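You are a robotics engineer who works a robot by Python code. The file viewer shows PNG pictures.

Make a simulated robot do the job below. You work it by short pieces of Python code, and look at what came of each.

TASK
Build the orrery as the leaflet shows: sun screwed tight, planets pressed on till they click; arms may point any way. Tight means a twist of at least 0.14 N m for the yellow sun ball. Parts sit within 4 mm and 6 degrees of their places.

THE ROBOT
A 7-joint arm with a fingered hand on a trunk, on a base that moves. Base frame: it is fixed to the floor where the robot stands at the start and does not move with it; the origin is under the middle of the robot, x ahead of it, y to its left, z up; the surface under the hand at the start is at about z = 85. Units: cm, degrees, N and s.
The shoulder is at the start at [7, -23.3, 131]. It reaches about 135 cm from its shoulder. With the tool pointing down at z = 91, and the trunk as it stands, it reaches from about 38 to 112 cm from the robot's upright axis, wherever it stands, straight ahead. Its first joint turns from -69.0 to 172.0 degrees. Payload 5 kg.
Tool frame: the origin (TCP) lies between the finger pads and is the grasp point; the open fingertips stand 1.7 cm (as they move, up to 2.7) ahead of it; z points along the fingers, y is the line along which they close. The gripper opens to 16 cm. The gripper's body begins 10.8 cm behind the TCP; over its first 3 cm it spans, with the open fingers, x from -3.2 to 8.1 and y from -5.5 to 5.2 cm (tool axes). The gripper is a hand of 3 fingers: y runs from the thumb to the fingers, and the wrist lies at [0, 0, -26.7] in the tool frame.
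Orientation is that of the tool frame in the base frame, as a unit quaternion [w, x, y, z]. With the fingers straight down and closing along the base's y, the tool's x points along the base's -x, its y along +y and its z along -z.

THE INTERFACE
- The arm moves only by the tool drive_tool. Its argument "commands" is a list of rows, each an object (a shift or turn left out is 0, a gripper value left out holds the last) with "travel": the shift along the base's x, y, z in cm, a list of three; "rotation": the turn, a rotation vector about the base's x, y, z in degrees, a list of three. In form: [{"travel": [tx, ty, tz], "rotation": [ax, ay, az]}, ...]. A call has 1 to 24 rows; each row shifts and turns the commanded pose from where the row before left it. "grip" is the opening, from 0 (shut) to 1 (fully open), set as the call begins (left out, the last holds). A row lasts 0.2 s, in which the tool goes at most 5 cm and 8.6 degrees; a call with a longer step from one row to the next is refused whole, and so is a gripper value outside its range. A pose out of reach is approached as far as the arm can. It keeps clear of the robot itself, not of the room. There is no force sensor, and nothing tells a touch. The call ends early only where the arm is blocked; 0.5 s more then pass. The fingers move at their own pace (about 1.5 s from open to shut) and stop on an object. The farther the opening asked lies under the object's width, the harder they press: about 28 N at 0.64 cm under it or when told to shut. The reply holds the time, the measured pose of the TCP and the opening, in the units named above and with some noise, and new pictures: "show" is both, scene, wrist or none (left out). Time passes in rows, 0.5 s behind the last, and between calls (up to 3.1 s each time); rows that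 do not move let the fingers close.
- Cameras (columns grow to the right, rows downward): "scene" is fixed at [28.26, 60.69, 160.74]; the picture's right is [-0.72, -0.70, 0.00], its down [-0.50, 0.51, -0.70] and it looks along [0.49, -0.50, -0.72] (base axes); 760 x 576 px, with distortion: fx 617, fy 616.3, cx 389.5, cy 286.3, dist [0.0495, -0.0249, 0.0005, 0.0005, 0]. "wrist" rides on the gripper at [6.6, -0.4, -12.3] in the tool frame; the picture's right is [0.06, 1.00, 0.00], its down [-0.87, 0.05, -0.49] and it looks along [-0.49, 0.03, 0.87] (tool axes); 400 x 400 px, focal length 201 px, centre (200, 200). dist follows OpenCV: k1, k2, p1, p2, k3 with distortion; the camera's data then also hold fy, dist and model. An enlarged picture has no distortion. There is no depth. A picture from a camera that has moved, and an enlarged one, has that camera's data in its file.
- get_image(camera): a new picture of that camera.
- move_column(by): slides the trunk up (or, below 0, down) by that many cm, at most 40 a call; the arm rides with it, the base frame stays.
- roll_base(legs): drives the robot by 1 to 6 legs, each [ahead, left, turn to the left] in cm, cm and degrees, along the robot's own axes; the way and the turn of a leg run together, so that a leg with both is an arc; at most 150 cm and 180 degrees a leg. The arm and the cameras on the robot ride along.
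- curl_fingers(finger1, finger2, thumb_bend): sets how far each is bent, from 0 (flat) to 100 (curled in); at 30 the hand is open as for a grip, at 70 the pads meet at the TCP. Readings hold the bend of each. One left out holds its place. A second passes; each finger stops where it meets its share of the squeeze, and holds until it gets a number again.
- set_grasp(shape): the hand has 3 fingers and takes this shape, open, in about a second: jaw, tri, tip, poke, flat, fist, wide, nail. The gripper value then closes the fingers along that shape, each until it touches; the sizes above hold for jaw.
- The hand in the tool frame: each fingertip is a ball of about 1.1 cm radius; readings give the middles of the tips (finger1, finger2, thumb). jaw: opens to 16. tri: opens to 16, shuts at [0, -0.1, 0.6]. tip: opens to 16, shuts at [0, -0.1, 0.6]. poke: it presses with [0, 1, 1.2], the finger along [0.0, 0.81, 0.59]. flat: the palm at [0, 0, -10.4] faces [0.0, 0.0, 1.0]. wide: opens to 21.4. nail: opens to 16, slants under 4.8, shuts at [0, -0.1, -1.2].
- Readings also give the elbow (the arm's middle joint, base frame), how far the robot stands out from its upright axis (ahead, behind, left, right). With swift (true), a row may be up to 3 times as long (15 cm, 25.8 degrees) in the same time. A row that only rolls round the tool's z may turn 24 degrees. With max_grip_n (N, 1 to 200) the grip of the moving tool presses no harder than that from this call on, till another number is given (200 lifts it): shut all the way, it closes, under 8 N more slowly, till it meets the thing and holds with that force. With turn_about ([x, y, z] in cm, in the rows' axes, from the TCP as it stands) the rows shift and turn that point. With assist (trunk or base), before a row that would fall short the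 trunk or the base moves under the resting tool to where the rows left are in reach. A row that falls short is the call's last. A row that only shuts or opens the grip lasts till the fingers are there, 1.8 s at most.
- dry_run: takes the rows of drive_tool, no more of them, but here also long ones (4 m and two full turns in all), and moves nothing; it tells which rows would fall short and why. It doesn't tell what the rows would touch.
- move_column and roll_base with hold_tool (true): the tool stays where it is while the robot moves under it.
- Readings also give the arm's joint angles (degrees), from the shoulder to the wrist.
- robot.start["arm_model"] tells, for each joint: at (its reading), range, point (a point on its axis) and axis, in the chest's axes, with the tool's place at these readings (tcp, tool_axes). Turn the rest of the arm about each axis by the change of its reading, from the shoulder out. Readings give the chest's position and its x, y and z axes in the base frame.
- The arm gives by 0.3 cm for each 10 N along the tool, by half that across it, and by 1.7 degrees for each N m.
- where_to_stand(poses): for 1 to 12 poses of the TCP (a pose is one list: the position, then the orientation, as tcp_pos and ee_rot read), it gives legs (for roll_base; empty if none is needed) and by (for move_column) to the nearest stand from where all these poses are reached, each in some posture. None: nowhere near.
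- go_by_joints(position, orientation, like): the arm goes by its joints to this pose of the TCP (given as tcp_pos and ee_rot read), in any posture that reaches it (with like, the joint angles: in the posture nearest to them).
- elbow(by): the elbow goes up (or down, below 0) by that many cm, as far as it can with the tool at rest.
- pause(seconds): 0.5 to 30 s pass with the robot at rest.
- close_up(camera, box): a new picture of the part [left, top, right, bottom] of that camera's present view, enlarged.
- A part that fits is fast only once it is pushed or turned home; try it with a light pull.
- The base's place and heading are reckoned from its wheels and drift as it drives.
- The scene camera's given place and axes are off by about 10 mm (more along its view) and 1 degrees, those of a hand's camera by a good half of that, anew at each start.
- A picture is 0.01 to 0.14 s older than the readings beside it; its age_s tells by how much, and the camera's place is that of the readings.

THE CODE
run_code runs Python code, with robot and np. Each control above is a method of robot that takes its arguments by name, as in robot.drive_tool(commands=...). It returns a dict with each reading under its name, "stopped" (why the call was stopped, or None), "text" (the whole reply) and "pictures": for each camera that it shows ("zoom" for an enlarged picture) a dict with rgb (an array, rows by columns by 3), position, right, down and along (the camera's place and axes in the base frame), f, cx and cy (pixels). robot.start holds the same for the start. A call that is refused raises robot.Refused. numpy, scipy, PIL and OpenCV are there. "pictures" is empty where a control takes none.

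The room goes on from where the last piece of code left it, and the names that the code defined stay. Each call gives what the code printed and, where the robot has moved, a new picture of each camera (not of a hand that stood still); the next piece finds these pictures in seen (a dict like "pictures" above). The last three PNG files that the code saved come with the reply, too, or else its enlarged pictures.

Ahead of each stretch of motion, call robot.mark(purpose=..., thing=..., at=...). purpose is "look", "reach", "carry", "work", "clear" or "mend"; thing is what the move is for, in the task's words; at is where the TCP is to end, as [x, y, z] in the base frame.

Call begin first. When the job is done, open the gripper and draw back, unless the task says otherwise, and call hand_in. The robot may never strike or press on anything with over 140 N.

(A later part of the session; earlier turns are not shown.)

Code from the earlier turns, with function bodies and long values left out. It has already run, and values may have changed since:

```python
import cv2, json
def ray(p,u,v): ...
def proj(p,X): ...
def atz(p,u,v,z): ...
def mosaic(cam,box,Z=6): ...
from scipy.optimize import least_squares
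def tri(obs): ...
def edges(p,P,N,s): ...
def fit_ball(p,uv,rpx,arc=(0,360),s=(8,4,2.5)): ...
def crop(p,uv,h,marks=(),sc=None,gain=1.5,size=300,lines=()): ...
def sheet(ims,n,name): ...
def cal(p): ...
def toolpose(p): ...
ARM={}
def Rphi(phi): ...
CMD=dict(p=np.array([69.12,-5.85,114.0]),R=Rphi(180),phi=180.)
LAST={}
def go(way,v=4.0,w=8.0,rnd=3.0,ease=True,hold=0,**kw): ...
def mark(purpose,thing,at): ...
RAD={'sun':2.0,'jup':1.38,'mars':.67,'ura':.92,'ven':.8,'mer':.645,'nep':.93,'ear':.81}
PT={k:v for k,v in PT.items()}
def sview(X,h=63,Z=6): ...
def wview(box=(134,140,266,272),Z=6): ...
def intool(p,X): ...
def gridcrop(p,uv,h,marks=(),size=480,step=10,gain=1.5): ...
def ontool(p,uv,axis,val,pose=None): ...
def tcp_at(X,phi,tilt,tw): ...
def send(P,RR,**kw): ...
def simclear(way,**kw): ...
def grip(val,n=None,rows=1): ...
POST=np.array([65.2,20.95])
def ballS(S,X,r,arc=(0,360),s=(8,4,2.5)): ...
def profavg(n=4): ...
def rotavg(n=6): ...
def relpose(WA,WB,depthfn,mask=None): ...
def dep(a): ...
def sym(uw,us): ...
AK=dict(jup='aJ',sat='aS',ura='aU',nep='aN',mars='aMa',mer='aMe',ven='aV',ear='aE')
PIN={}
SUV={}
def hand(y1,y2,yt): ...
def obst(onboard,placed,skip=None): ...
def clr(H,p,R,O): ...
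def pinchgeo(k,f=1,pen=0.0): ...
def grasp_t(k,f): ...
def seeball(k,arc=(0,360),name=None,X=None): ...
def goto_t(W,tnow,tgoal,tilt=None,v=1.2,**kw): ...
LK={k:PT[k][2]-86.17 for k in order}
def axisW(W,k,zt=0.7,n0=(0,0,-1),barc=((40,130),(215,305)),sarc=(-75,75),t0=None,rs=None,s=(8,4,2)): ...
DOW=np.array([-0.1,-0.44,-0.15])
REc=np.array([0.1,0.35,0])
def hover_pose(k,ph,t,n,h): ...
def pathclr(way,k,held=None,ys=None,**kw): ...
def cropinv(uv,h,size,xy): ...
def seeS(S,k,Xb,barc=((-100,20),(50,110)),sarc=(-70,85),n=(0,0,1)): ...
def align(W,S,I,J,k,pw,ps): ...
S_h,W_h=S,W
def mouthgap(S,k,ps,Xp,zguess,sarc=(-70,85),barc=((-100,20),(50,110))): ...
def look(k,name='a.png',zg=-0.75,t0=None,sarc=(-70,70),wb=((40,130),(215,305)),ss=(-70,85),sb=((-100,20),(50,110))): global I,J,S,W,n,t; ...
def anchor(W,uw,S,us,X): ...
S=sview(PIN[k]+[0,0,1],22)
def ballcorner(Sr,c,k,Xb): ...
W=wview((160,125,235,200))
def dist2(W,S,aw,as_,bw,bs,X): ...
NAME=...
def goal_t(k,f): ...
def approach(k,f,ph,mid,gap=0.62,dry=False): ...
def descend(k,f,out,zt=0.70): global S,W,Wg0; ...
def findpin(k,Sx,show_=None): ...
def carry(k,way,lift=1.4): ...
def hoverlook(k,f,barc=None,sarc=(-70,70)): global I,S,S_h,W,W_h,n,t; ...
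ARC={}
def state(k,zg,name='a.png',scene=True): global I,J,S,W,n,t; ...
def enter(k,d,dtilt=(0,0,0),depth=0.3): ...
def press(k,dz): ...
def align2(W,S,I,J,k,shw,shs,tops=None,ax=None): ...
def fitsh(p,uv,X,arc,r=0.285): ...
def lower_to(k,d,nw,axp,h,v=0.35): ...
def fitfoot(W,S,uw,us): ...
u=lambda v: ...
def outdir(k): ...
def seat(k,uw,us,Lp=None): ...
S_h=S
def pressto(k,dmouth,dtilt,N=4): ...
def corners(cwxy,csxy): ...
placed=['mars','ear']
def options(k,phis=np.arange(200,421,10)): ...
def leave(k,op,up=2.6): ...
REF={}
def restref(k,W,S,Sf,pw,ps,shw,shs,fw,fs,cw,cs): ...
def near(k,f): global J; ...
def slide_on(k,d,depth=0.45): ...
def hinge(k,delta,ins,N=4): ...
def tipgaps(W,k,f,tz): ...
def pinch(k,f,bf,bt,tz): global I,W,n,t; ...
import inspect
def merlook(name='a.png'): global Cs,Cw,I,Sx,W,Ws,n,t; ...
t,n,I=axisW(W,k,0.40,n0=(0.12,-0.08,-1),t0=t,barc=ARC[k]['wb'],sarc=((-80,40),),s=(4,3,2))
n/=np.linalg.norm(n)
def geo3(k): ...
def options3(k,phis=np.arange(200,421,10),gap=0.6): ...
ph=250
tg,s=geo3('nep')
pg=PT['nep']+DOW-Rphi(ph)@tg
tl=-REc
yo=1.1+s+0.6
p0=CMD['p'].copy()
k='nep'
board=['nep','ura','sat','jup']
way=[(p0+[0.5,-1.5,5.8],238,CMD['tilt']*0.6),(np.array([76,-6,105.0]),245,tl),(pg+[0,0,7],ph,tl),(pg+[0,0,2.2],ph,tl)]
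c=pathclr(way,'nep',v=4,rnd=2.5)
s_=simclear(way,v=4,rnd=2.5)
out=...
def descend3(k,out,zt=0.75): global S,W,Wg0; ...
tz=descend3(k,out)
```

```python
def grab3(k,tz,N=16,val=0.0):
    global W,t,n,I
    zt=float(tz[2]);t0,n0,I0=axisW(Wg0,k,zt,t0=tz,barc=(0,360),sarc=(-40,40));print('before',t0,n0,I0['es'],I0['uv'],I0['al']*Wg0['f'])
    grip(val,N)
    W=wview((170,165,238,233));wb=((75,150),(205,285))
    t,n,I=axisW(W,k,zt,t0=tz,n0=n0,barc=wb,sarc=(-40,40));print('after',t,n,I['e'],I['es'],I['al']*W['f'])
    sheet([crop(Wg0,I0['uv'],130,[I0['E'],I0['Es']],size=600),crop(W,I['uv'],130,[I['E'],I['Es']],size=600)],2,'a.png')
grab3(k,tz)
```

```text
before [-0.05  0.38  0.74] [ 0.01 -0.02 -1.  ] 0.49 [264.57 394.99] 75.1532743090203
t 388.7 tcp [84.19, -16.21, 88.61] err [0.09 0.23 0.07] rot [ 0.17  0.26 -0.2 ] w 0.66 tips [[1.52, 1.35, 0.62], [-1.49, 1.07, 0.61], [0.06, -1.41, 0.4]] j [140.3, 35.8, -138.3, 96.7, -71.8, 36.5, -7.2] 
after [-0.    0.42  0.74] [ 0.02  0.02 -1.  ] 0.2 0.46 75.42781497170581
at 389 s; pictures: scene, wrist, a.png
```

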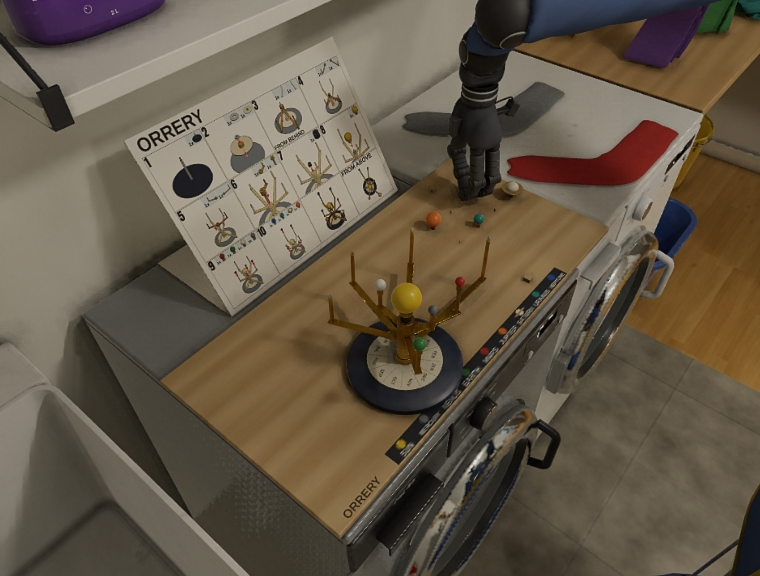

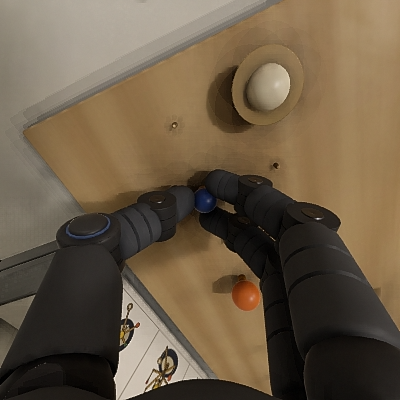

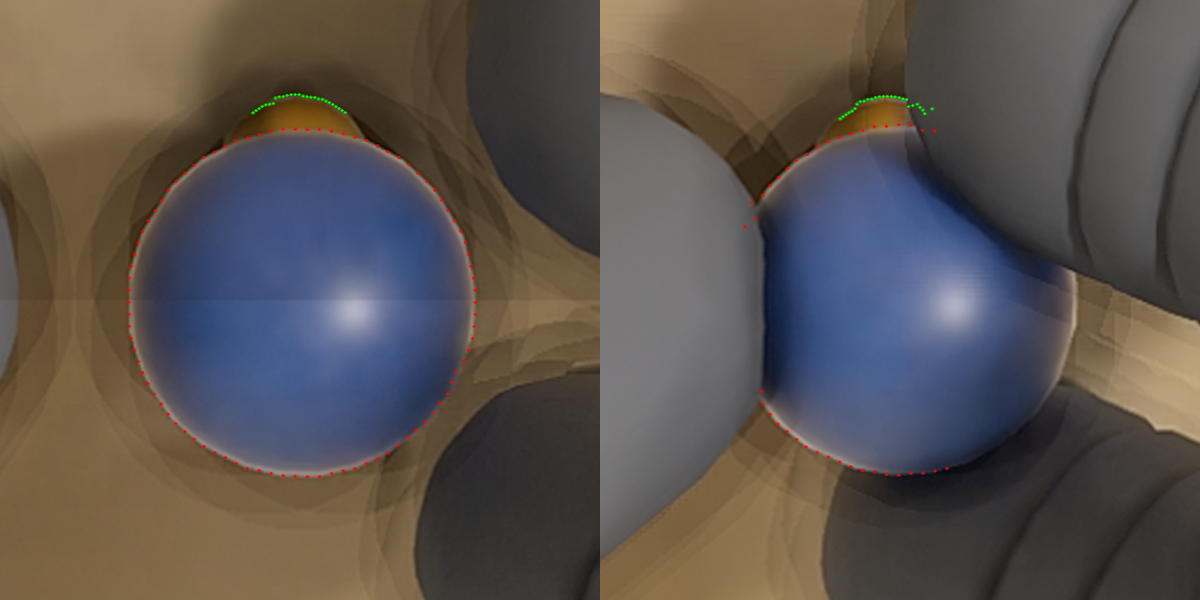

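```python
Sx=cal(mosaic('scene',[310,210,510,420]))
for kk in('nep','ura','sat','jup'):
    uv,c=findpin(kk,Sx);print(kk,uv,round(c,2),'old',SUV[kk],atz(Sx,*uv,PIN[kk][2]),np.linalg.norm(atz(Sx,*uv,PIN[kk][2])[:2]-POST),ARM[AK[kk]]['L'],ARM[AK[kk]]['top'])
Sn_rest=sview(PIN['nep']-[0,0,4],34)
print(Sn_rest['rgb'].shape)
sheet([crop(Sx,(600,630),630,size=750),crop(Sn_rest,(204,156),160,size=750)],2,'a.png')
```

```text
nep [1071.31  162.69] 0.96 old [1077.31  166.69] [66.99  1.05 97.7 ] 19.97899317175596 20.087670323827574 8.876171805171907
ura [613.36 102.28] 0.94 old [612.36 103.28] [76.85  7.41 97.6 ] 17.861333116614617 17.93813514968546 8.093811782911686
sat [251.77 245.07] 0.96 old [235.77 252.07] [79.59 17.52 97.5 ] 14.790331878500073 14.647250781815295 6.811873342174636
jup [119.2 503.2] 0.94 old [110.2 519.2] [75.17 25.73 97.75] 11.053611383896214 11.04187147222789 5.690662079761452
(312, 408, 3)
at 389 s; pictures: a.png
```

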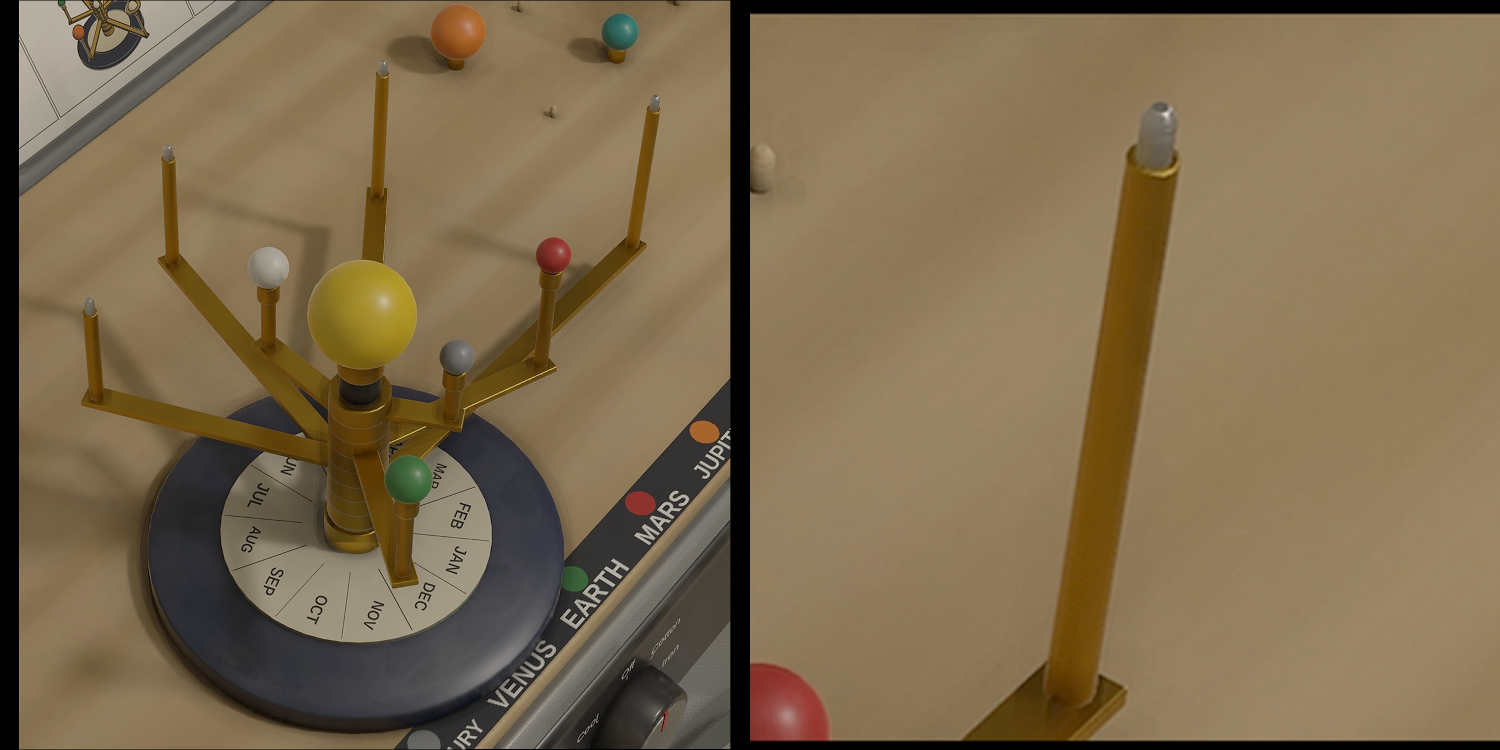

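```python
for kk in('nep','ura','sat','jup'):
    uv,c=findpin(kk,Sx);PIN[kk]=atz(Sx,*uv,PIN[kk][2])
ph=326;ph0=CMD['phi'];phov,tl=hover_pose(k,ph,t,n,1.1);p0=CMD['p'].copy();print(phov,tl)
way=[(p0+[-1,1,7],ph0+12,CMD['tilt']),(phov+[3.0,-3.0,2.0],ph-12,tl),(phov+[0,0,1.2],ph,tl),(phov,ph,tl)]
CMD['p']=p0+[0,0,1.4];c=pathclr(way,k,held=t,v=4,rnd=2.0);s_=simclear(way,v=4,rnd=2.0);CMD['p']=p0
def look3(k,barc=((75,150),(205,270)),sarc=(-10,40),name='a.png',h=1.1):
    global W,S,t,n,I,W_h,S_h
    W=wview((170,150,238,233));S=sview(PIN[k]+[0,0,1],30)
    t,n,I=axisW(W,k,t[2],n0=n,t0=t,barc=barc,sarc=sarc,s=(5,3,2));print(t,n,I['e'],I['es']);W_h,S_h=W,S
    o,R=toolpose(W);pw0=proj(W,o+R@(t-LK[k]*n)-[0,0,h])[0];ps0=proj(S,PIN[k])[0]
    sheet([crop(W,I['uv']+[0,-70],190,[I['E'],I['Es']],size=700),crop(S,proj(S,PIN[k]+[0,0,1])[0],120,size=700),gridcrop(W,pw0,60,size=700),gridcrop(S,ps0,40,size=700)],2,name);return pw0,ps0
if c>0.5 and s_>2.2:
    carry(k,way);pw0,ps0=look3(k)
```

```text
[ 67.12   0.97 101.14] [-1.59 -1.    0.  ]
clearance [ 3.4  4.6  6.5  6.5  7.1  8.6 10.2  9.5  9.2  9.1  8.7]
shelf room min 6.98 end 20.58 [ 153.   24. -130.  109.  -67.   49.  -59.]
t 392.0 tcp [67.14, 1.13, 101.29] err [0.02 0.16 0.15] rot [ 0.01  0.52 -0.45] w 0.57 tips [[1.52, 1.3, 0.64], [-1.51, 0.81, 0.53], [0.06, -1.22, 0.36]] j [152.3, 24.5, -128.6, 108.5, -69.0, 48.8, -59.8] 
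[0.09 0.47 0.74] [ 0.04  0.01 -1.  ] 0.81 0.2
at 392 s; pictures: scene, wrist, a.png
```

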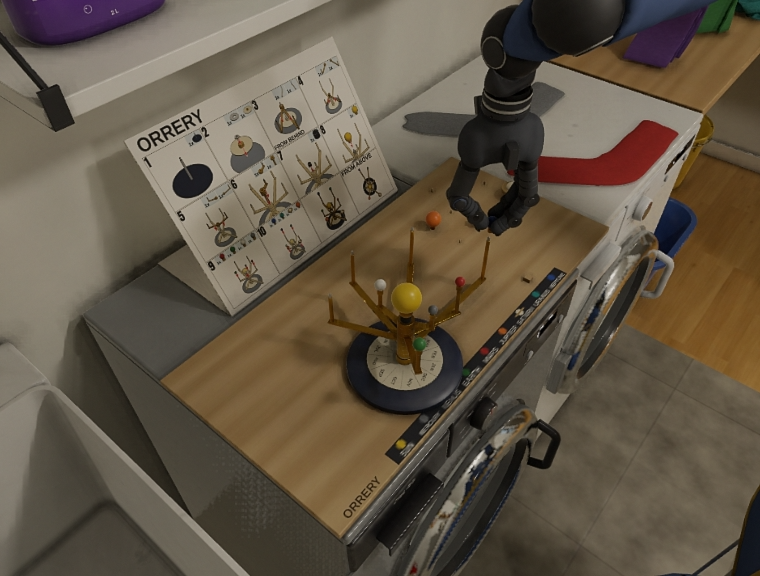

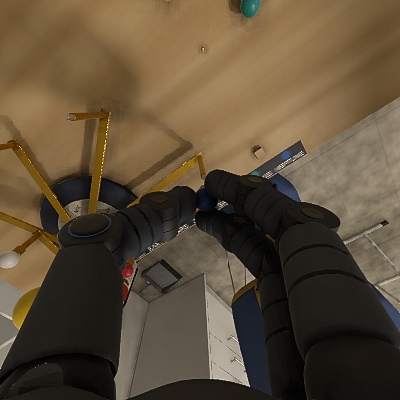

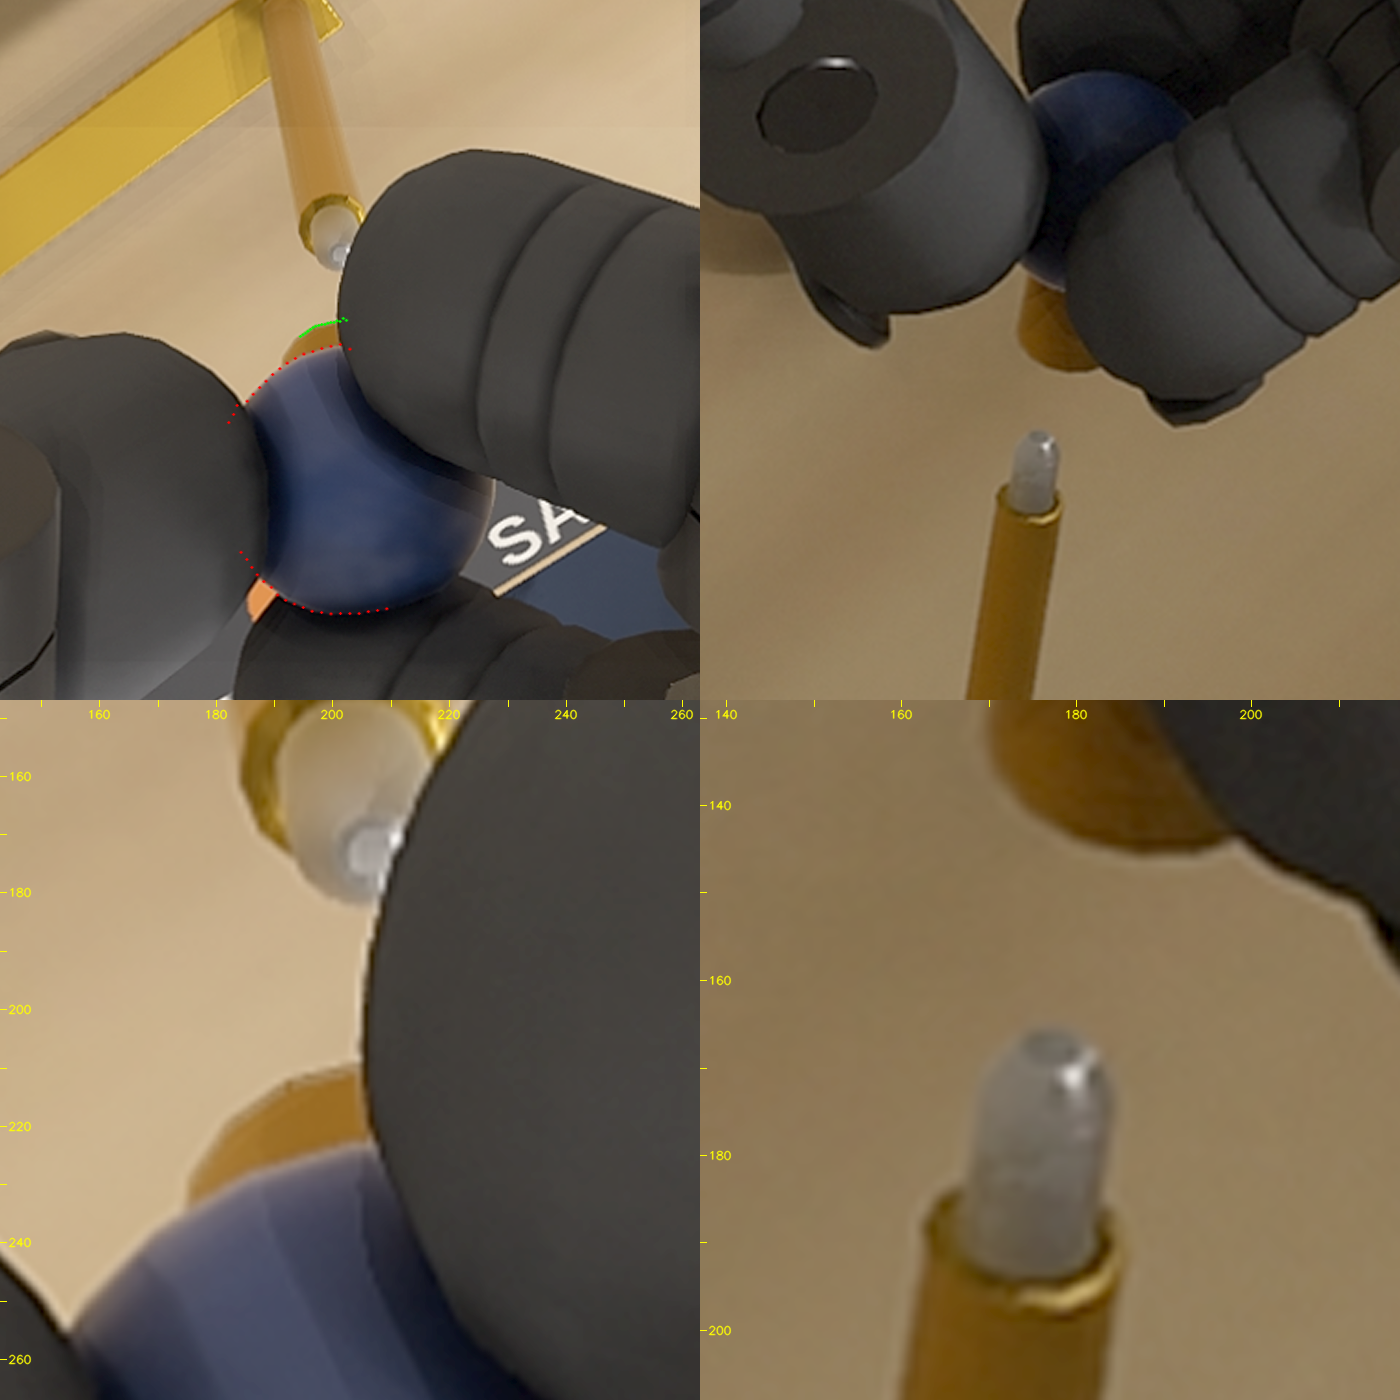

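```python
RAD['nep']=RAD['ura']=0.945
ARC['nep']=dict(z=0.74,wb=((0,35),(75,122),(226,262)),ws=(0,70),sb=((-135,-40),(108,132)),ss=(-85,15))
A=ARC[k]
t,n,I=axisW(W,k,A['z'],n0=n,t0=t,barc=A['wb'],sarc=A['ws'],s=(5,3,2));print(t,n,I['e'],I['es'],I['al']*W['f'])
o,R=toolpose(W);Xb=o+R@t+[0,0.35,0]
uvb=cropinv(proj(S,PIN[k]+[0,0,1])[0],120,700,(408,183));a,d=ray(S,*uvb);Xb=a+d*((Xb-a)@d)
J=seeS(S,k,Xb,barc=A['sb'],sarc=A['ss']);print(J['e'],J['es'])
if np.abs(J['uvm']-[187,132]).max()>4:
    J2=seeS(S,k,Xb,barc=A['sb'],sarc=(-15,85));print('other side',J2['es'],J2['uvm'],J['uvm'])
Wl=wview((170,135,225,200));Sl=sview(PIN[k]-[0,0,8.6],20)
fw0=proj(Wl,PIN[k]-[0,0.35,8.6])[0]
sheet([crop(W,I['uv'],130,[I['E'],I['Es']],size=500),crop(S,J['uv']+[0,25],80,[J['E'],J['Es']],size=500),gridcrop(W,(203,165),35,size=500,step=5),gridcrop(Wl,fw0,60,size=500),gridcrop(Sl,proj(Sl,PIN[k]-[0,0,8.6])[0],45,size=500,step=5),gridcrop(S,(176,180),30,size=500,step=5)],3,'a.png')
r=robot.get_image(camera='wrist');print(r.keys(),r.get('fingertips'),r.get('t'))
```

```text
[0.1  0.51 0.74] [ 0.04  0.04 -1.  ] 0.58 0.14 73.1364271485676
0.21 0.11
dict_keys(['stopped', 'text', 'taken', 'pictures']) None None
at 392 s; pictures: a.png
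```

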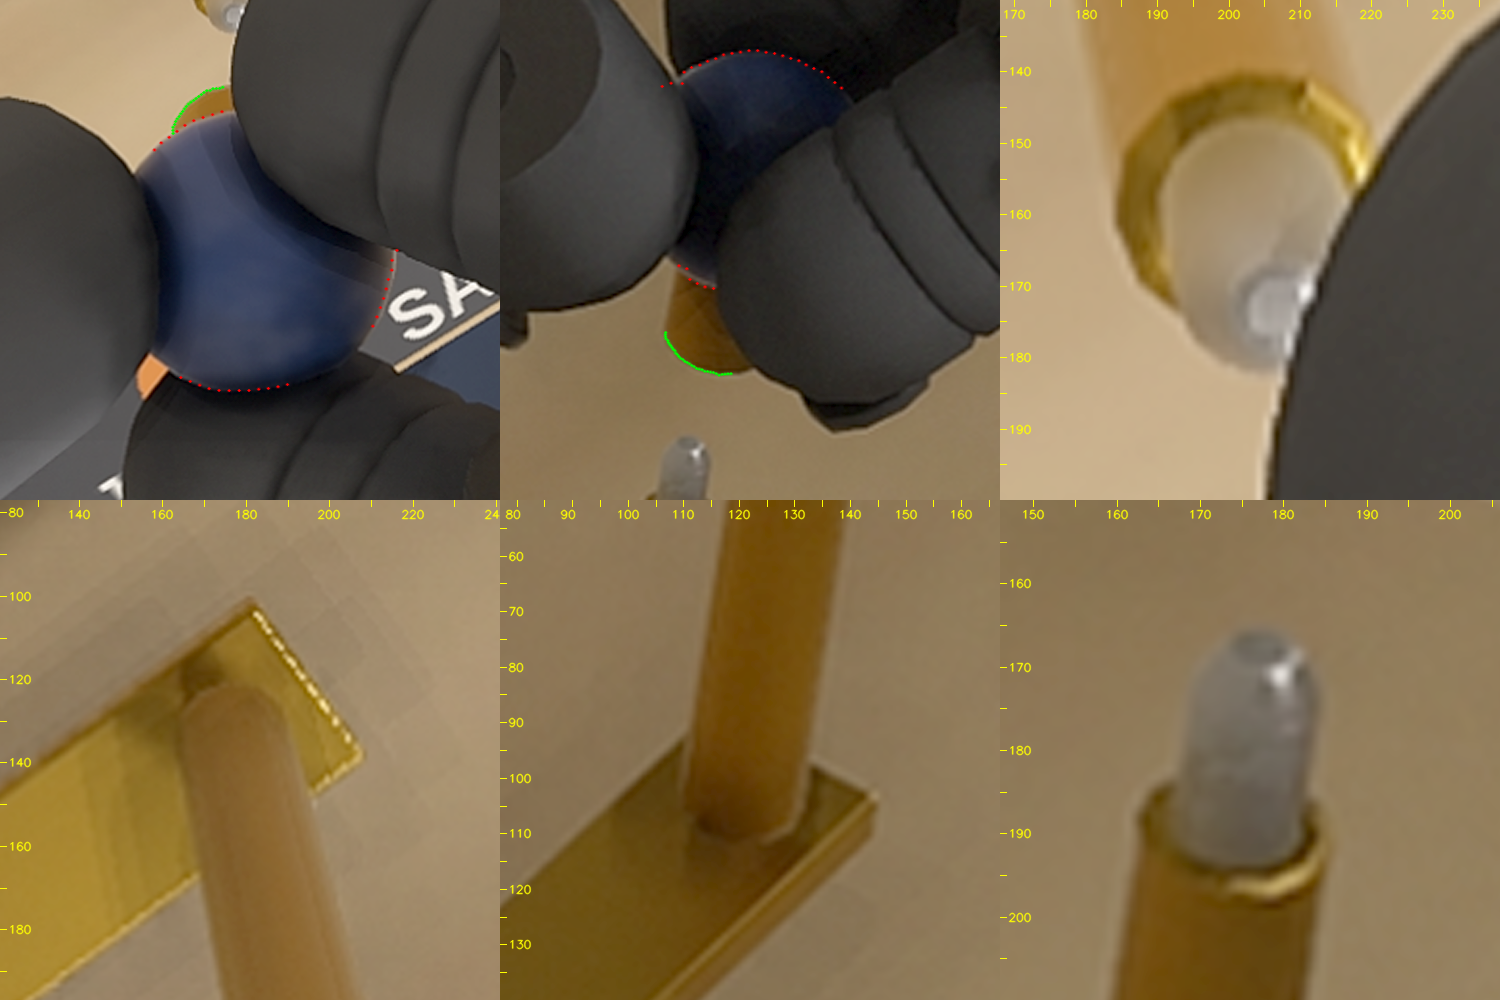

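```python
def pinref(k,W,Wl,S,Sl,pw,ps,shw,shs,fw,fs,cw,cs):
    """rest geometry of a long pin; Wl and Sl show its foot"""
    off=np.array([-0.05,0.38,-0.05]);Wc=dict(W);Wc['position']=W['position']+off
    T0,r=tri([(Wc,pw),(S,ps)]);print('tip by kinematics',T0,r,'by arm length',PIN[k])
    Wc=anchor(W,pw,S,ps,(T0+PIN[k])/2);Wlc=dict(Wl);Wlc['position']=Wl['position']+Wc['position']-W['position']
    T,_=tri([(Wc,pw),(S,ps)]);Sh,_=tri([(Wc,shw),(S,shs)]);F,r1=tri([(Wlc,fw),(Sl,fs)]);E,r2=tri([(Wlc,cw),(Sl,cs)])
    ax=(T-F)/np.linalg.norm(T-F);REF[k]=dict(ax=ax,D=np.linalg.norm(Sh+LK[k]*ax-E),E=E,F=F,Sh=Sh,T=T,Lp=np.linalg.norm(Sh-F))
    print('T',T,'F',F,r1,'E',E,r2,'axis',ax.round(3),'pin',REF[k]['Lp'].round(3),'tip',np.linalg.norm(T-Sh).round(3),'camera offset',Wc['position']-W['position']);return Wc
Wc=pinref(k,W,Wl,S,Sl,(206.7,173.2),(177,167.8),(202.8,158),(173.8,190),(177.5,133.5),(121.3,103.5),(207.5,138.5),(144.3,103.3))
Q=REF[k];P=Q['T']
B,r1=tri([(Wc,I['uv']),(S,J['uv'])]);M,r2=tri([(Wc,I['uvm']),(S,J['uvm'])]);nw=(B-M)/np.linalg.norm(B-M)
print('ball',B,r1,'mouth',M,r2,'len',np.linalg.norm(B-M),'axis',nw,'mouth-top',M-P)
off=Wc['position']-W['position'];print('ball in tool',intool(W,B-off),'mouth in tool',intool(W,M-off))
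uvS,alS,_,_=ballS(S,B,RAD[k],arc=A['sb']);print('radius by scene',np.sin(alS)*np.linalg.norm(B-S['position']),'by wrist',np.sin(I['al'])*np.linalg.norm(B-Wc['position']))
```

```text
tip by kinematics [67.24  0.71 97.36] [0.011, 0.011] by arm length [66.99  1.05 97.7 ]
T [67.12  0.88 97.54] F [66.88  1.27 89.04] [0.016, 0.016] E [66.46  0.79 89.  ] [0.003, 0.003] axis [ 0.03 -0.05  1.  ] pin 7.791 tip 0.721 camera offset [-0.17  0.53  0.15]
ball [ 66.79   1.09 100.73] [0.011, 0.011] mouth [66.8   1.13 99.03] [0.019, 0.019] len 1.6967037885896141 axis [-0.01 -0.02  1.  ] mouth-top [-0.32  0.25  1.49]
ball in tool [0.08 0.52 0.78] mouth in tool [0.03 0.45 2.48]
radius by scene 0.9482668679299244 by wrist 0.9264453946403193
at 392 s; pictures: none, as the robot has not moved
```

```python
t=intool(W,B-off);o,R=toolpose(W);n=R.T@nw;LK[k]=1.72;ARC[k]['z']=float(t[2]);PIN[k]=Q['T'].copy()
def lower_to(k,d,nw,axp,h,v=0.45,**kw):
    ph=CMD['phi'];a=np.cross(nw,axp/np.linalg.norm(axp));dt=np.degrees(a);dt[2]=0;tl=CMD['tilt']+dt;tm=t-LK[k]*n;mc=CMD['p']-[d[0],d[1],0]+h*np.r_[axp[:2],0]+CMD['R']@tm;print('tilt by',dt)
    return go([(tcp_at(mc-[0,0,(d[2]-h)*0.45],ph,tl,tm),ph,tl),(tcp_at(mc-[0,0,d[2]-h],ph,tl,tm),ph,tl)],v=v,rnd=0.05,**kw)
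mark('carry',NAME[k],CMD['p']-(M-P)-[0,0,0.7])
lower_to(k,M-P,nw,Q['ax'],0.32,max_grip_n=11)
def see3(k,Xb,name='a.png',wbox=(170,150,238,233)):
    """ball and mouth in both cameras"""
    global W,S,t,n,I,J
    A=ARC[k];W=wview(wbox);S=sview(Xb-[0,0,1.5],30)
    t,n,I=axisW(W,k,A['z'],n0=n,t0=t,barc=A['wb'],sarc=A['ws'],s=(5,3,2));o,R=toolpose(W)
    J=seeS(S,k,Xb,barc=A['sb'],sarc=A['ss'],n=R@n);print('in tool',t,n,'errs',I['e'],I['es'],J['e'],J['es'],'r px',round(I['al']*W['f'],1))
    Wc=anchor(W,I['uv'],S,J['uv'],Xb);B,r1=tri([(Wc,I['uv']),(S,J['uv'])]);M,r2=tri([(Wc,I['uvm']),(S,J['uvm'])]);nw=(B-M)/np.linalg.norm(B-M)
    print('ball',B,'mouth',M,r2,'len',np.linalg.norm(B-M).round(3),'axis',nw.round(3))
    sheet([crop(W,I['uv']+[0,-60],180,[I['E'],I['Es']],size=700),crop(S,J['uv']+[0,40],110,[J['E'],J['Es']],size=700),gridcrop(W,I['uvm']+[0,-30],50,size=700,step=5),gridcrop(S,J['uvm']+[0,18],35,size=700,step=5)],2,name)
    return Wc,B,M,nw
Wc,B,M,nw=see3(k,P+(0.32+LK[k])*Q['ax'])
```

```text
tilt by [1.39 2.14 0.  ]
t 393.3 tcp [67.67, 0.94, 100.1] err [0.13 0.3  0.13] rot [-0.12  0.16 -0.44] w 0.42 tips [[1.52, 1.3, 0.64], [-1.51, 0.81, 0.53], [-0.01, -1.27, 0.43]] j [150.8, 25.7, -128.7, 108.3, -68.3, 49.1, -60.0] 
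in tool [0.09 0.49 0.78] [ 0.05  0.04 -1.  ] errs 0.71 0.43 0.25 0.12 r px 73.3
ball [67.2   0.86 99.52] mouth [67.13  0.95 97.81] [0.004, 0.004] len 1.716 axis [ 0.04 -0.06  1.  ]
at 393 s; pictures: scene, wrist, a.png
```

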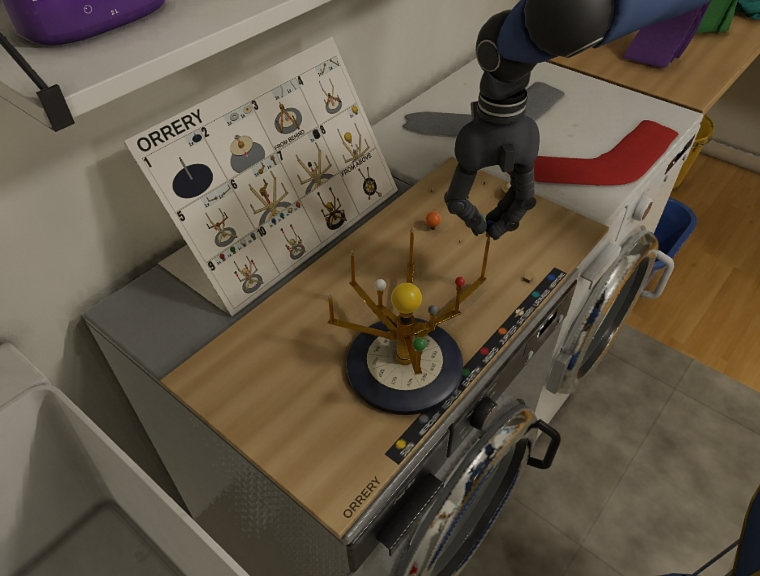

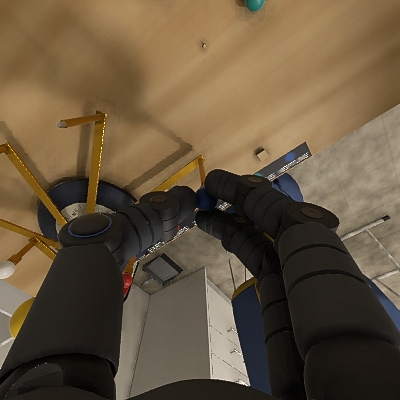

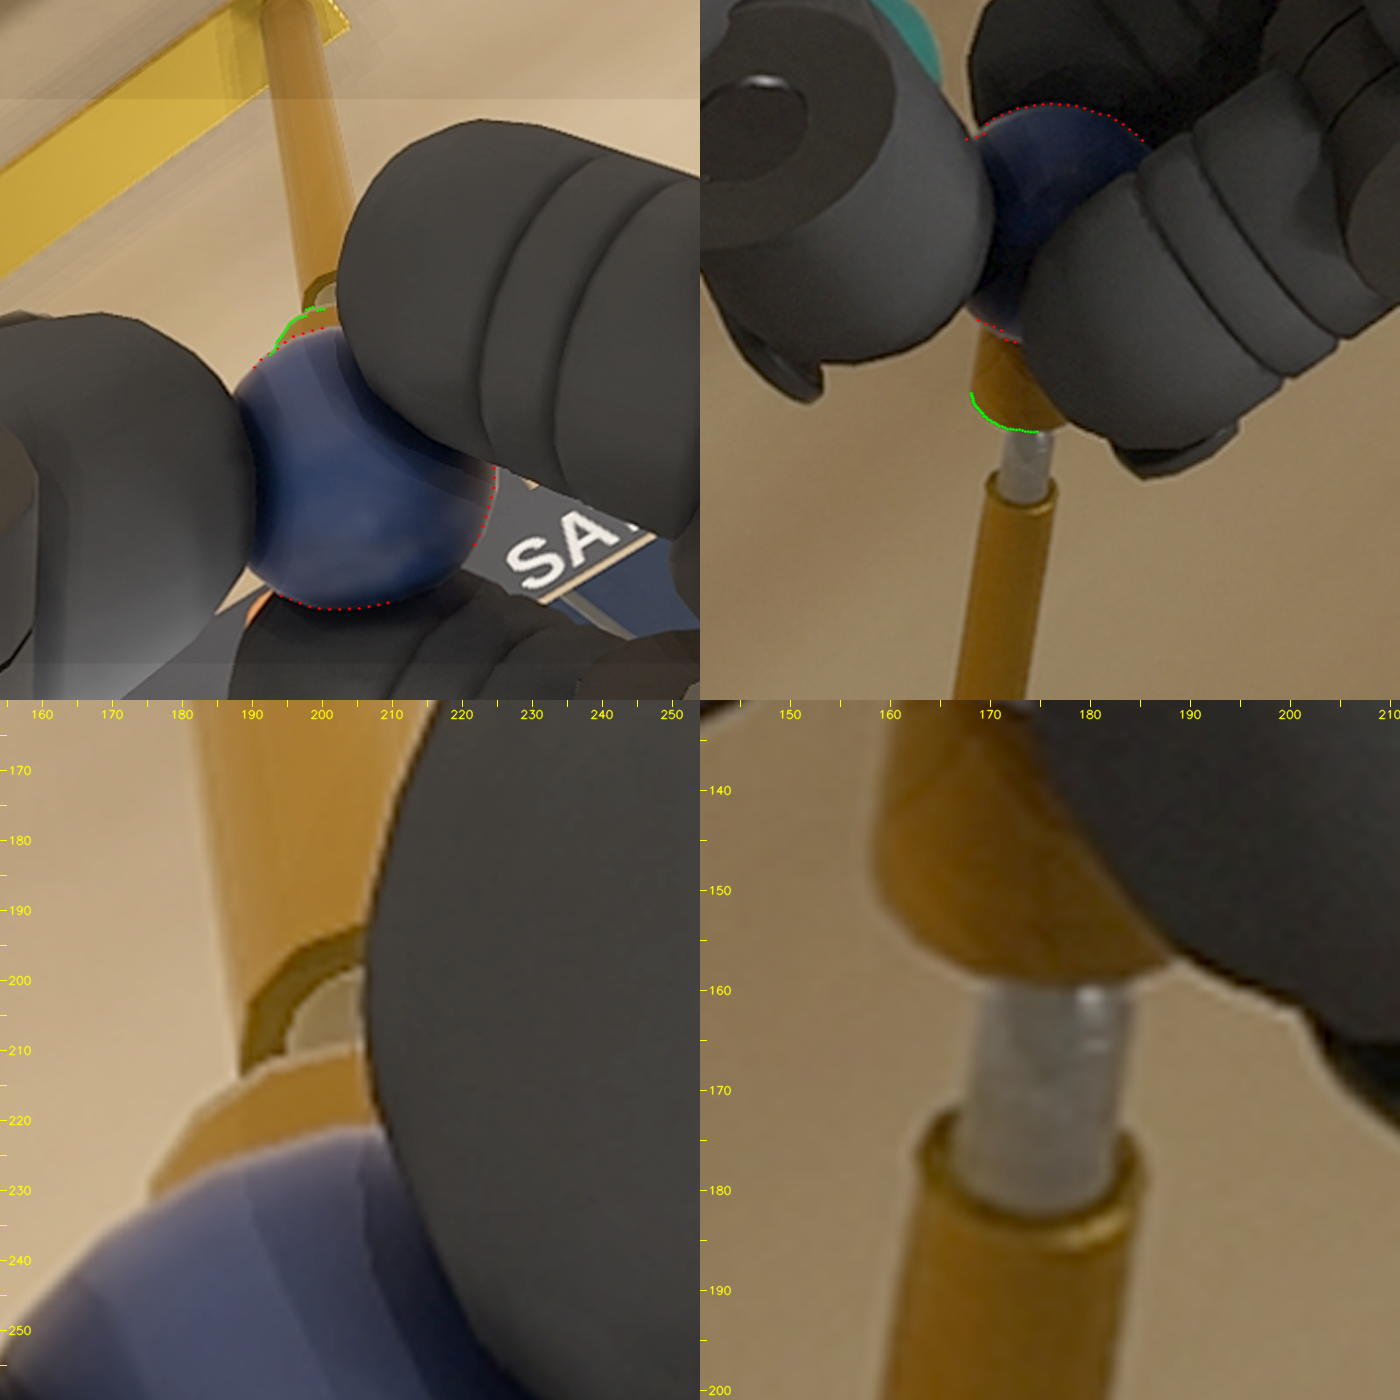

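```python
Sh,r=tri([(Wc,(207.8,210.3)),(S,(174.1,178))]);top=Sh+0.72*Q['ax'];d=M-top;print(Sh,r,Q['Sh'],'mouth-top',d.round(3))
dl=d-Q['ax']*(d@Q['ax']);print('off axis',dl.round(3),'gap',d@Q['ax'])
```

```text
[67.09  0.88 96.81] [0.007, 0.007] [67.1   0.91 96.82] mouth-top [0.02 0.1  0.28]
off axis [0.01 0.11 0.01] gap 0.27903774525347097
at 393 s; pictures: none, as the robot has not moved
```

```python
slide_on(k,np.array([0.012,0.105,0.28]),depth=0.45)
Wc,B,M,nw=see3(k,P+(-0.45+LK[k])*Q['ax'])
```

```text
t 394.7 tcp [67.65, 0.69, 99.48] err [0.13 0.13 0.24] rot [-0.12  0.16 -0.44] w 0.42 tips [[1.52, 1.3, 0.64], [-1.51, 0.81, 0.53], [-0.01, -1.27, 0.43]] j [150.4, 26.1, -128.6, 108.9, -68.1, 48.4, -59.6] 
in tool [0.1  0.49 0.78] [ 0.07  0.05 -1.  ] errs 0.62 0.26 0.19 0.18 r px 72.9
ball [67.15  0.74 98.88] mouth [67.08  0.86 97.21] [0.001, 0.001] len 1.676 axis [ 0.04 -0.07  1.  ]
at 395 s; pictures: scene, wrist, a.png
```

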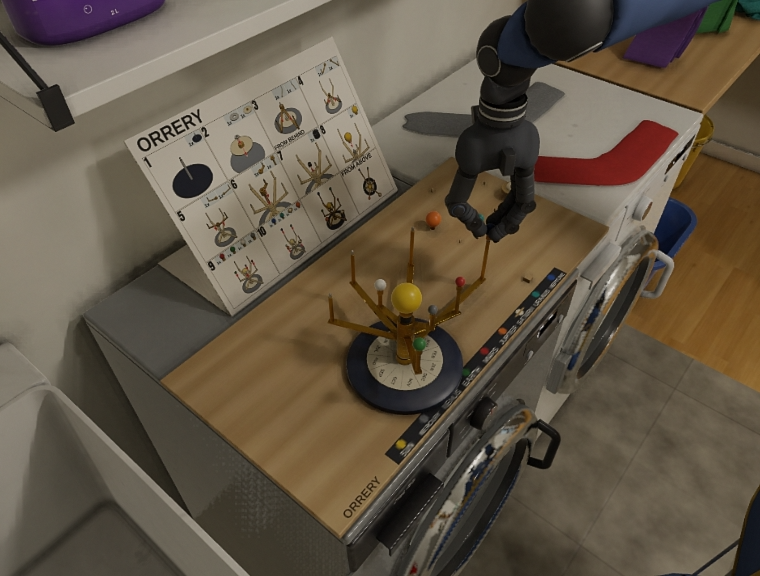

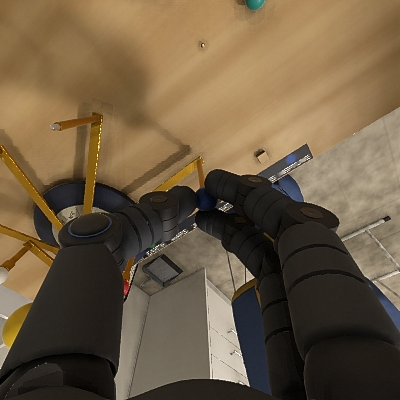

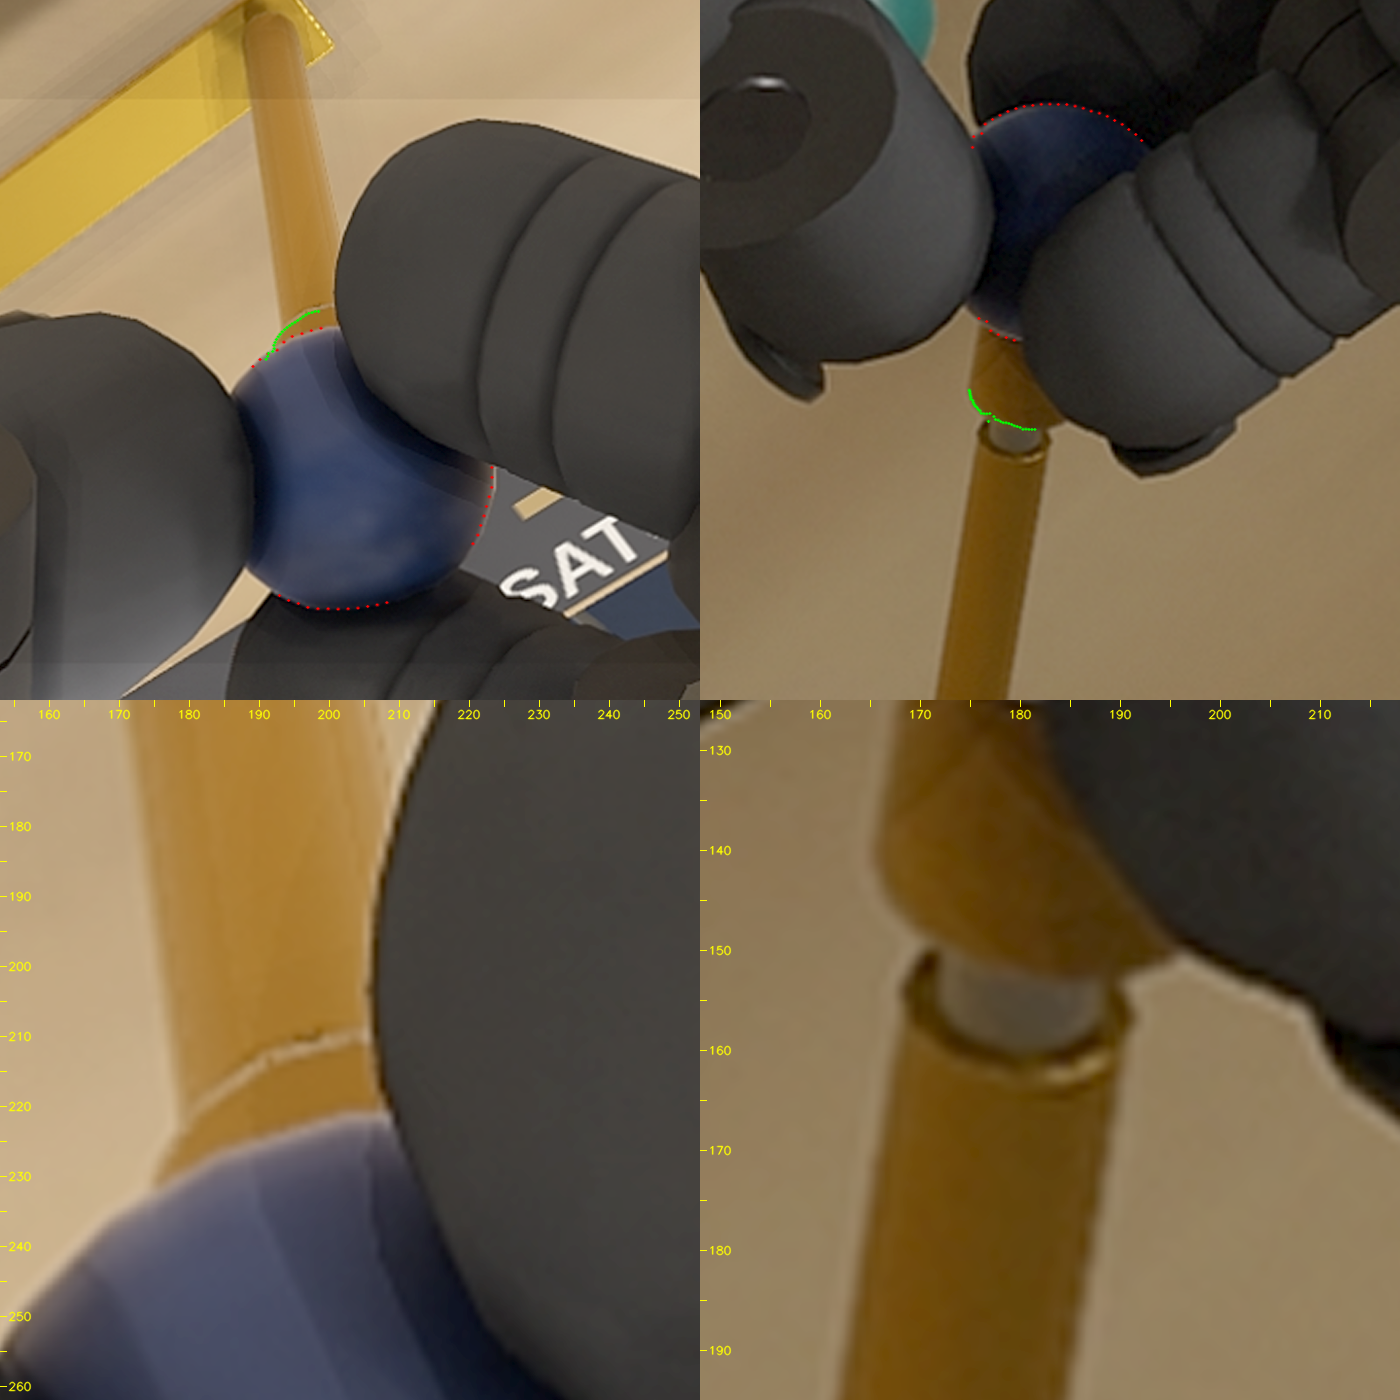

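```python
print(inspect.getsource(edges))
RR_=0.268
def rodfit(p,A,B,s0,s1,ss=(9,4,2.5)):
    """plane through the camera that holds the axis of the brass rod from A to B"""
    A=np.array(A,float);B=np.array(B,float);u=(B-A)/np.linalg.norm(B-A);c=p['position'];S_=np.linspace(s0,s1,24)
    w=np.cross(u,(A+B)/2-c);w/=np.linalg.norm(w);x=np.array([0,0,RR_])
    def pts(x):
        X=A[None]+S_[:,None]*(B-A)+(x[0]+x[1]*S_)[:,None]*w
        return np.vstack([proj(p,X+x[2]*w),proj(p,X-x[2]*w)])
    for s in ss:
        P0=pts(x);N=pts(x+[0,0,0.01])-P0;N/=np.linalg.norm(N,axis=1)[:,None];E,_=edges(p,P0,N,s)
        res=lambda x:((pts(x)-E)*N).sum(1);x=least_squares(res,x,loss='cauchy',f_scale=0.5,x_scale=0.02).x
    a,b=A+x[0]*w,B+(x[0]+x[1])*w;N=np.cross(a-c,b-c);return N/np.linalg.norm(N),E,(round(x[2],3),round(float(np.median(np.abs(res(x)))),2))
def track(Sref,uv,Snew,uv0,h=22,rng=45):
    u,v=int(uv[0]),int(uv[1]);T=Sref['rgb'][v-h:v+h,u-h:u+h].astype(np.float32);x0,y0=max(0,int(uv0[0])-h-rng),max(0,int(uv0[1])-h-rng)
    m=cv2.matchTemplate(Snew['rgb'][y0:y0+2*(h+rng),x0:x0+2*(h+rng)].astype(np.float32),T,cv2.TM_CCOEFF_NORMED);_,c,_,l=cv2.minMaxLoc(m);l=np.array(l,float);i,j=int(l[1]),int(l[0])
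    if 0<i<m.shape[0]-1 and 0<j<m.shape[1]-1:
        l[0]+=0.5*(m[i,j-1]-m[i,j+1])/(m[i,j-1]-2*m[i,j]+m[i,j+1]);l[1]+=0.5*(m[i-1,j]-m[i+1,j])/(m[i-1,j]-2*m[i,j]+m[i+1,j])
    return np.array([x0+l[0]+h+uv[0]-u,y0+l[1]+h+uv[1]-v]),c
REF[k]['Sl']=Sl;REF[k]['fs']=np.array([121.3,103.5]);REF[k]['now']=(REF[k]['F'],REF[k]['Sh'])
def pinstate(k,Wc,B,M,nw,F0=None,Sh0=None,wr=(0.08,0.8),sr=(0.08,0.88),name='b.png'):
    global Wl,Sl2
    Q=REF[k];F0=Q['now'][0] if F0 is None else F0;Sh0=M-0.35*nw if Sh0 is None else Sh0
    Wl=wview((170,135,236,201));Wl['position']=Wl['position']+Wc['position']-W['position'];Sl2=sview((F0+Sh0)/2-[0,0,0.5],44)
    fs,c=track(Q['Sl'],Q['fs'],Sl2,proj(Sl2,F0)[0]);a,d=ray(Sl2,*fs);F0=a+d*((F0-a)@d)
    for i in range(2):
        N1,E1,e1=rodfit(Wl,F0,Sh0,*wr,ss=(9,4,2.5) if i==0 else (3,2));N2,E2,e2=rodfit(Sl2,F0,Sh0,*sr,ss=(6,3,2) if i==0 else (3,2))
        ax=np.cross(N1,N2);ax*=np.sign(ax[2])/np.linalg.norm(ax);F0=a+d*((Wl['position']-a)@N1)/(d@N1);Sh0=F0+Q['Lp']*ax
    Q['now']=(F0,Sh0);dd=M-Sh0;gap=dd@ax;lat=dd-gap*ax;eo=outdir(k);et=np.cross([0,0,1.],eo)
    print('foot',F0,'moved',(F0-Q['F']).round(2),'c',round(c,2),e1,e2)
    print('pin lean out %.1f side %.1f | planet lean out %.1f side %.1f'%tuple(np.degrees([ax@eo,ax@et,nw@eo,nw@et])),'| mouth gap %.3f ball gap %.3f'%(gap,(B-Sh0)@ax-LK[k]),'lateral',lat.round(3),'out %.3f side %.3f'%(lat@eo,lat@et))
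    sheet([crop(Wl,(198,198),198,[E1],size=650),crop(Sl2,(264,200),200,[E2,fs,proj(Sl2,Sh0)],size=650)],2,name);return ax,gap,lat
ax,gap,lat=pinstate(k,Wc,B,M,nw,Sh0=M-0.55*nw)
```

```text
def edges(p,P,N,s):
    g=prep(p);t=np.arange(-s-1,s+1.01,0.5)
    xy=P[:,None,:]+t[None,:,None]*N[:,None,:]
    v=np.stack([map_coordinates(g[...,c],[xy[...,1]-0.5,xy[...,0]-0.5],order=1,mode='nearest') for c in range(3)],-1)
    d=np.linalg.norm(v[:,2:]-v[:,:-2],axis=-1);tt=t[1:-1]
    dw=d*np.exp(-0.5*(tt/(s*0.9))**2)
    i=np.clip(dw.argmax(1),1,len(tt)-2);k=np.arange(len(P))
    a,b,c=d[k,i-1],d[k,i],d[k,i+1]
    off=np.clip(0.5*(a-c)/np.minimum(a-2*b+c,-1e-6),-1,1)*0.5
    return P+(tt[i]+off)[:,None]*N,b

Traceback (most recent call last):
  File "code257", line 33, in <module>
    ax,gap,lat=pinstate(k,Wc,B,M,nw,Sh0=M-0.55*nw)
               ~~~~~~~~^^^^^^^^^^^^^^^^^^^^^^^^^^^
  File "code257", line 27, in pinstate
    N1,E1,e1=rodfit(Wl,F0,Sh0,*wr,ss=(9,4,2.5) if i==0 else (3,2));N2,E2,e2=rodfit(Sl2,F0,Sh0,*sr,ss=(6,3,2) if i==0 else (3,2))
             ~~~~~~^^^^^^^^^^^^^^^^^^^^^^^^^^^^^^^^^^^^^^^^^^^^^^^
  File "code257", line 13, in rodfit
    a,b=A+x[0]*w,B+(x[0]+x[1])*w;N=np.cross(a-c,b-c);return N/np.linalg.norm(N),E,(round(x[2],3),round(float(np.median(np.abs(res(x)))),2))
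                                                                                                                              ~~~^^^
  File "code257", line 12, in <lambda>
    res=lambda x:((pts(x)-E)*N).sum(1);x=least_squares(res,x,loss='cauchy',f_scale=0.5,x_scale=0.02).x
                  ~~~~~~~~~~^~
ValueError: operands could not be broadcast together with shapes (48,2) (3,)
at 395 s; pictures: 1735_zoom.png, 1736_zoom.png
```

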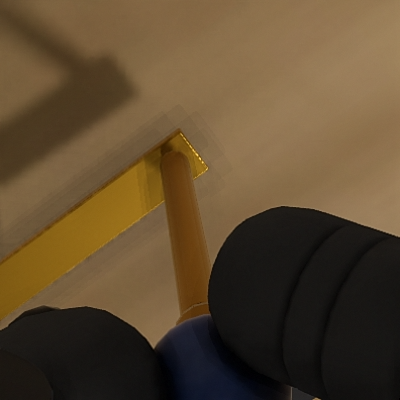

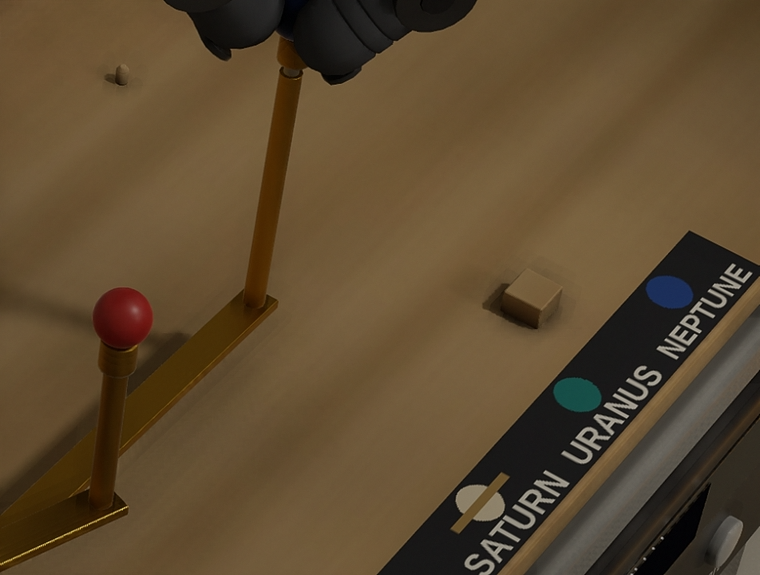

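```python
def rodfit(p,A,B,s0,s1,ss=(9,4,2.5)):
    """plane through the camera that holds the axis of the brass rod from A to B"""
    A=np.array(A,float);B=np.array(B,float);u=(B-A)/np.linalg.norm(B-A);c=p['position'];S_=np.linspace(s0,s1,24)
    w=np.cross(u,(A+B)/2-c);w/=np.linalg.norm(w);x=np.array([0,0,0.268])
    def pts(x):
        X=A[None]+S_[:,None]*(B-A)+(x[0]+x[1]*S_)[:,None]*w
        return np.vstack([proj(p,X+x[2]*w),proj(p,X-x[2]*w)])
    for s in ss:
        P0=pts(x);N=pts(x+[0,0,0.01])-P0;N/=np.linalg.norm(N,axis=1)[:,None];E,_=edges(p,P0,N,s)
        res=lambda x:((pts(x)-E)*N).sum(1);x=least_squares(res,x,loss='cauchy',f_scale=0.5,x_scale=0.02).x
    a,b=A+x[0]*w,B+(x[0]+x[1])*w;Np=np.cross(a-c,b-c);return Np/np.linalg.norm(Np),E,(round(float(x[2]),3),round(float(np.median(np.abs(res(x)))),2))
ax,gap,lat=pinstate(k,Wc,B,M,nw,Sh0=M-0.55*nw)
```

```text
foot [66.88  1.31 88.98] moved [ 0.    0.04 -0.06] c 0.99 (0.289, 0.06) (0.283, 0.1)
pin lean out 3.1 side 1.0 | planet lean out 4.3 side 2.1 | mouth gap 0.456 ball gap 0.411 lateral [ 0.01 -0.01 -0.  ] out 0.014 side 0.004
at 395 s; pictures: b.png
```

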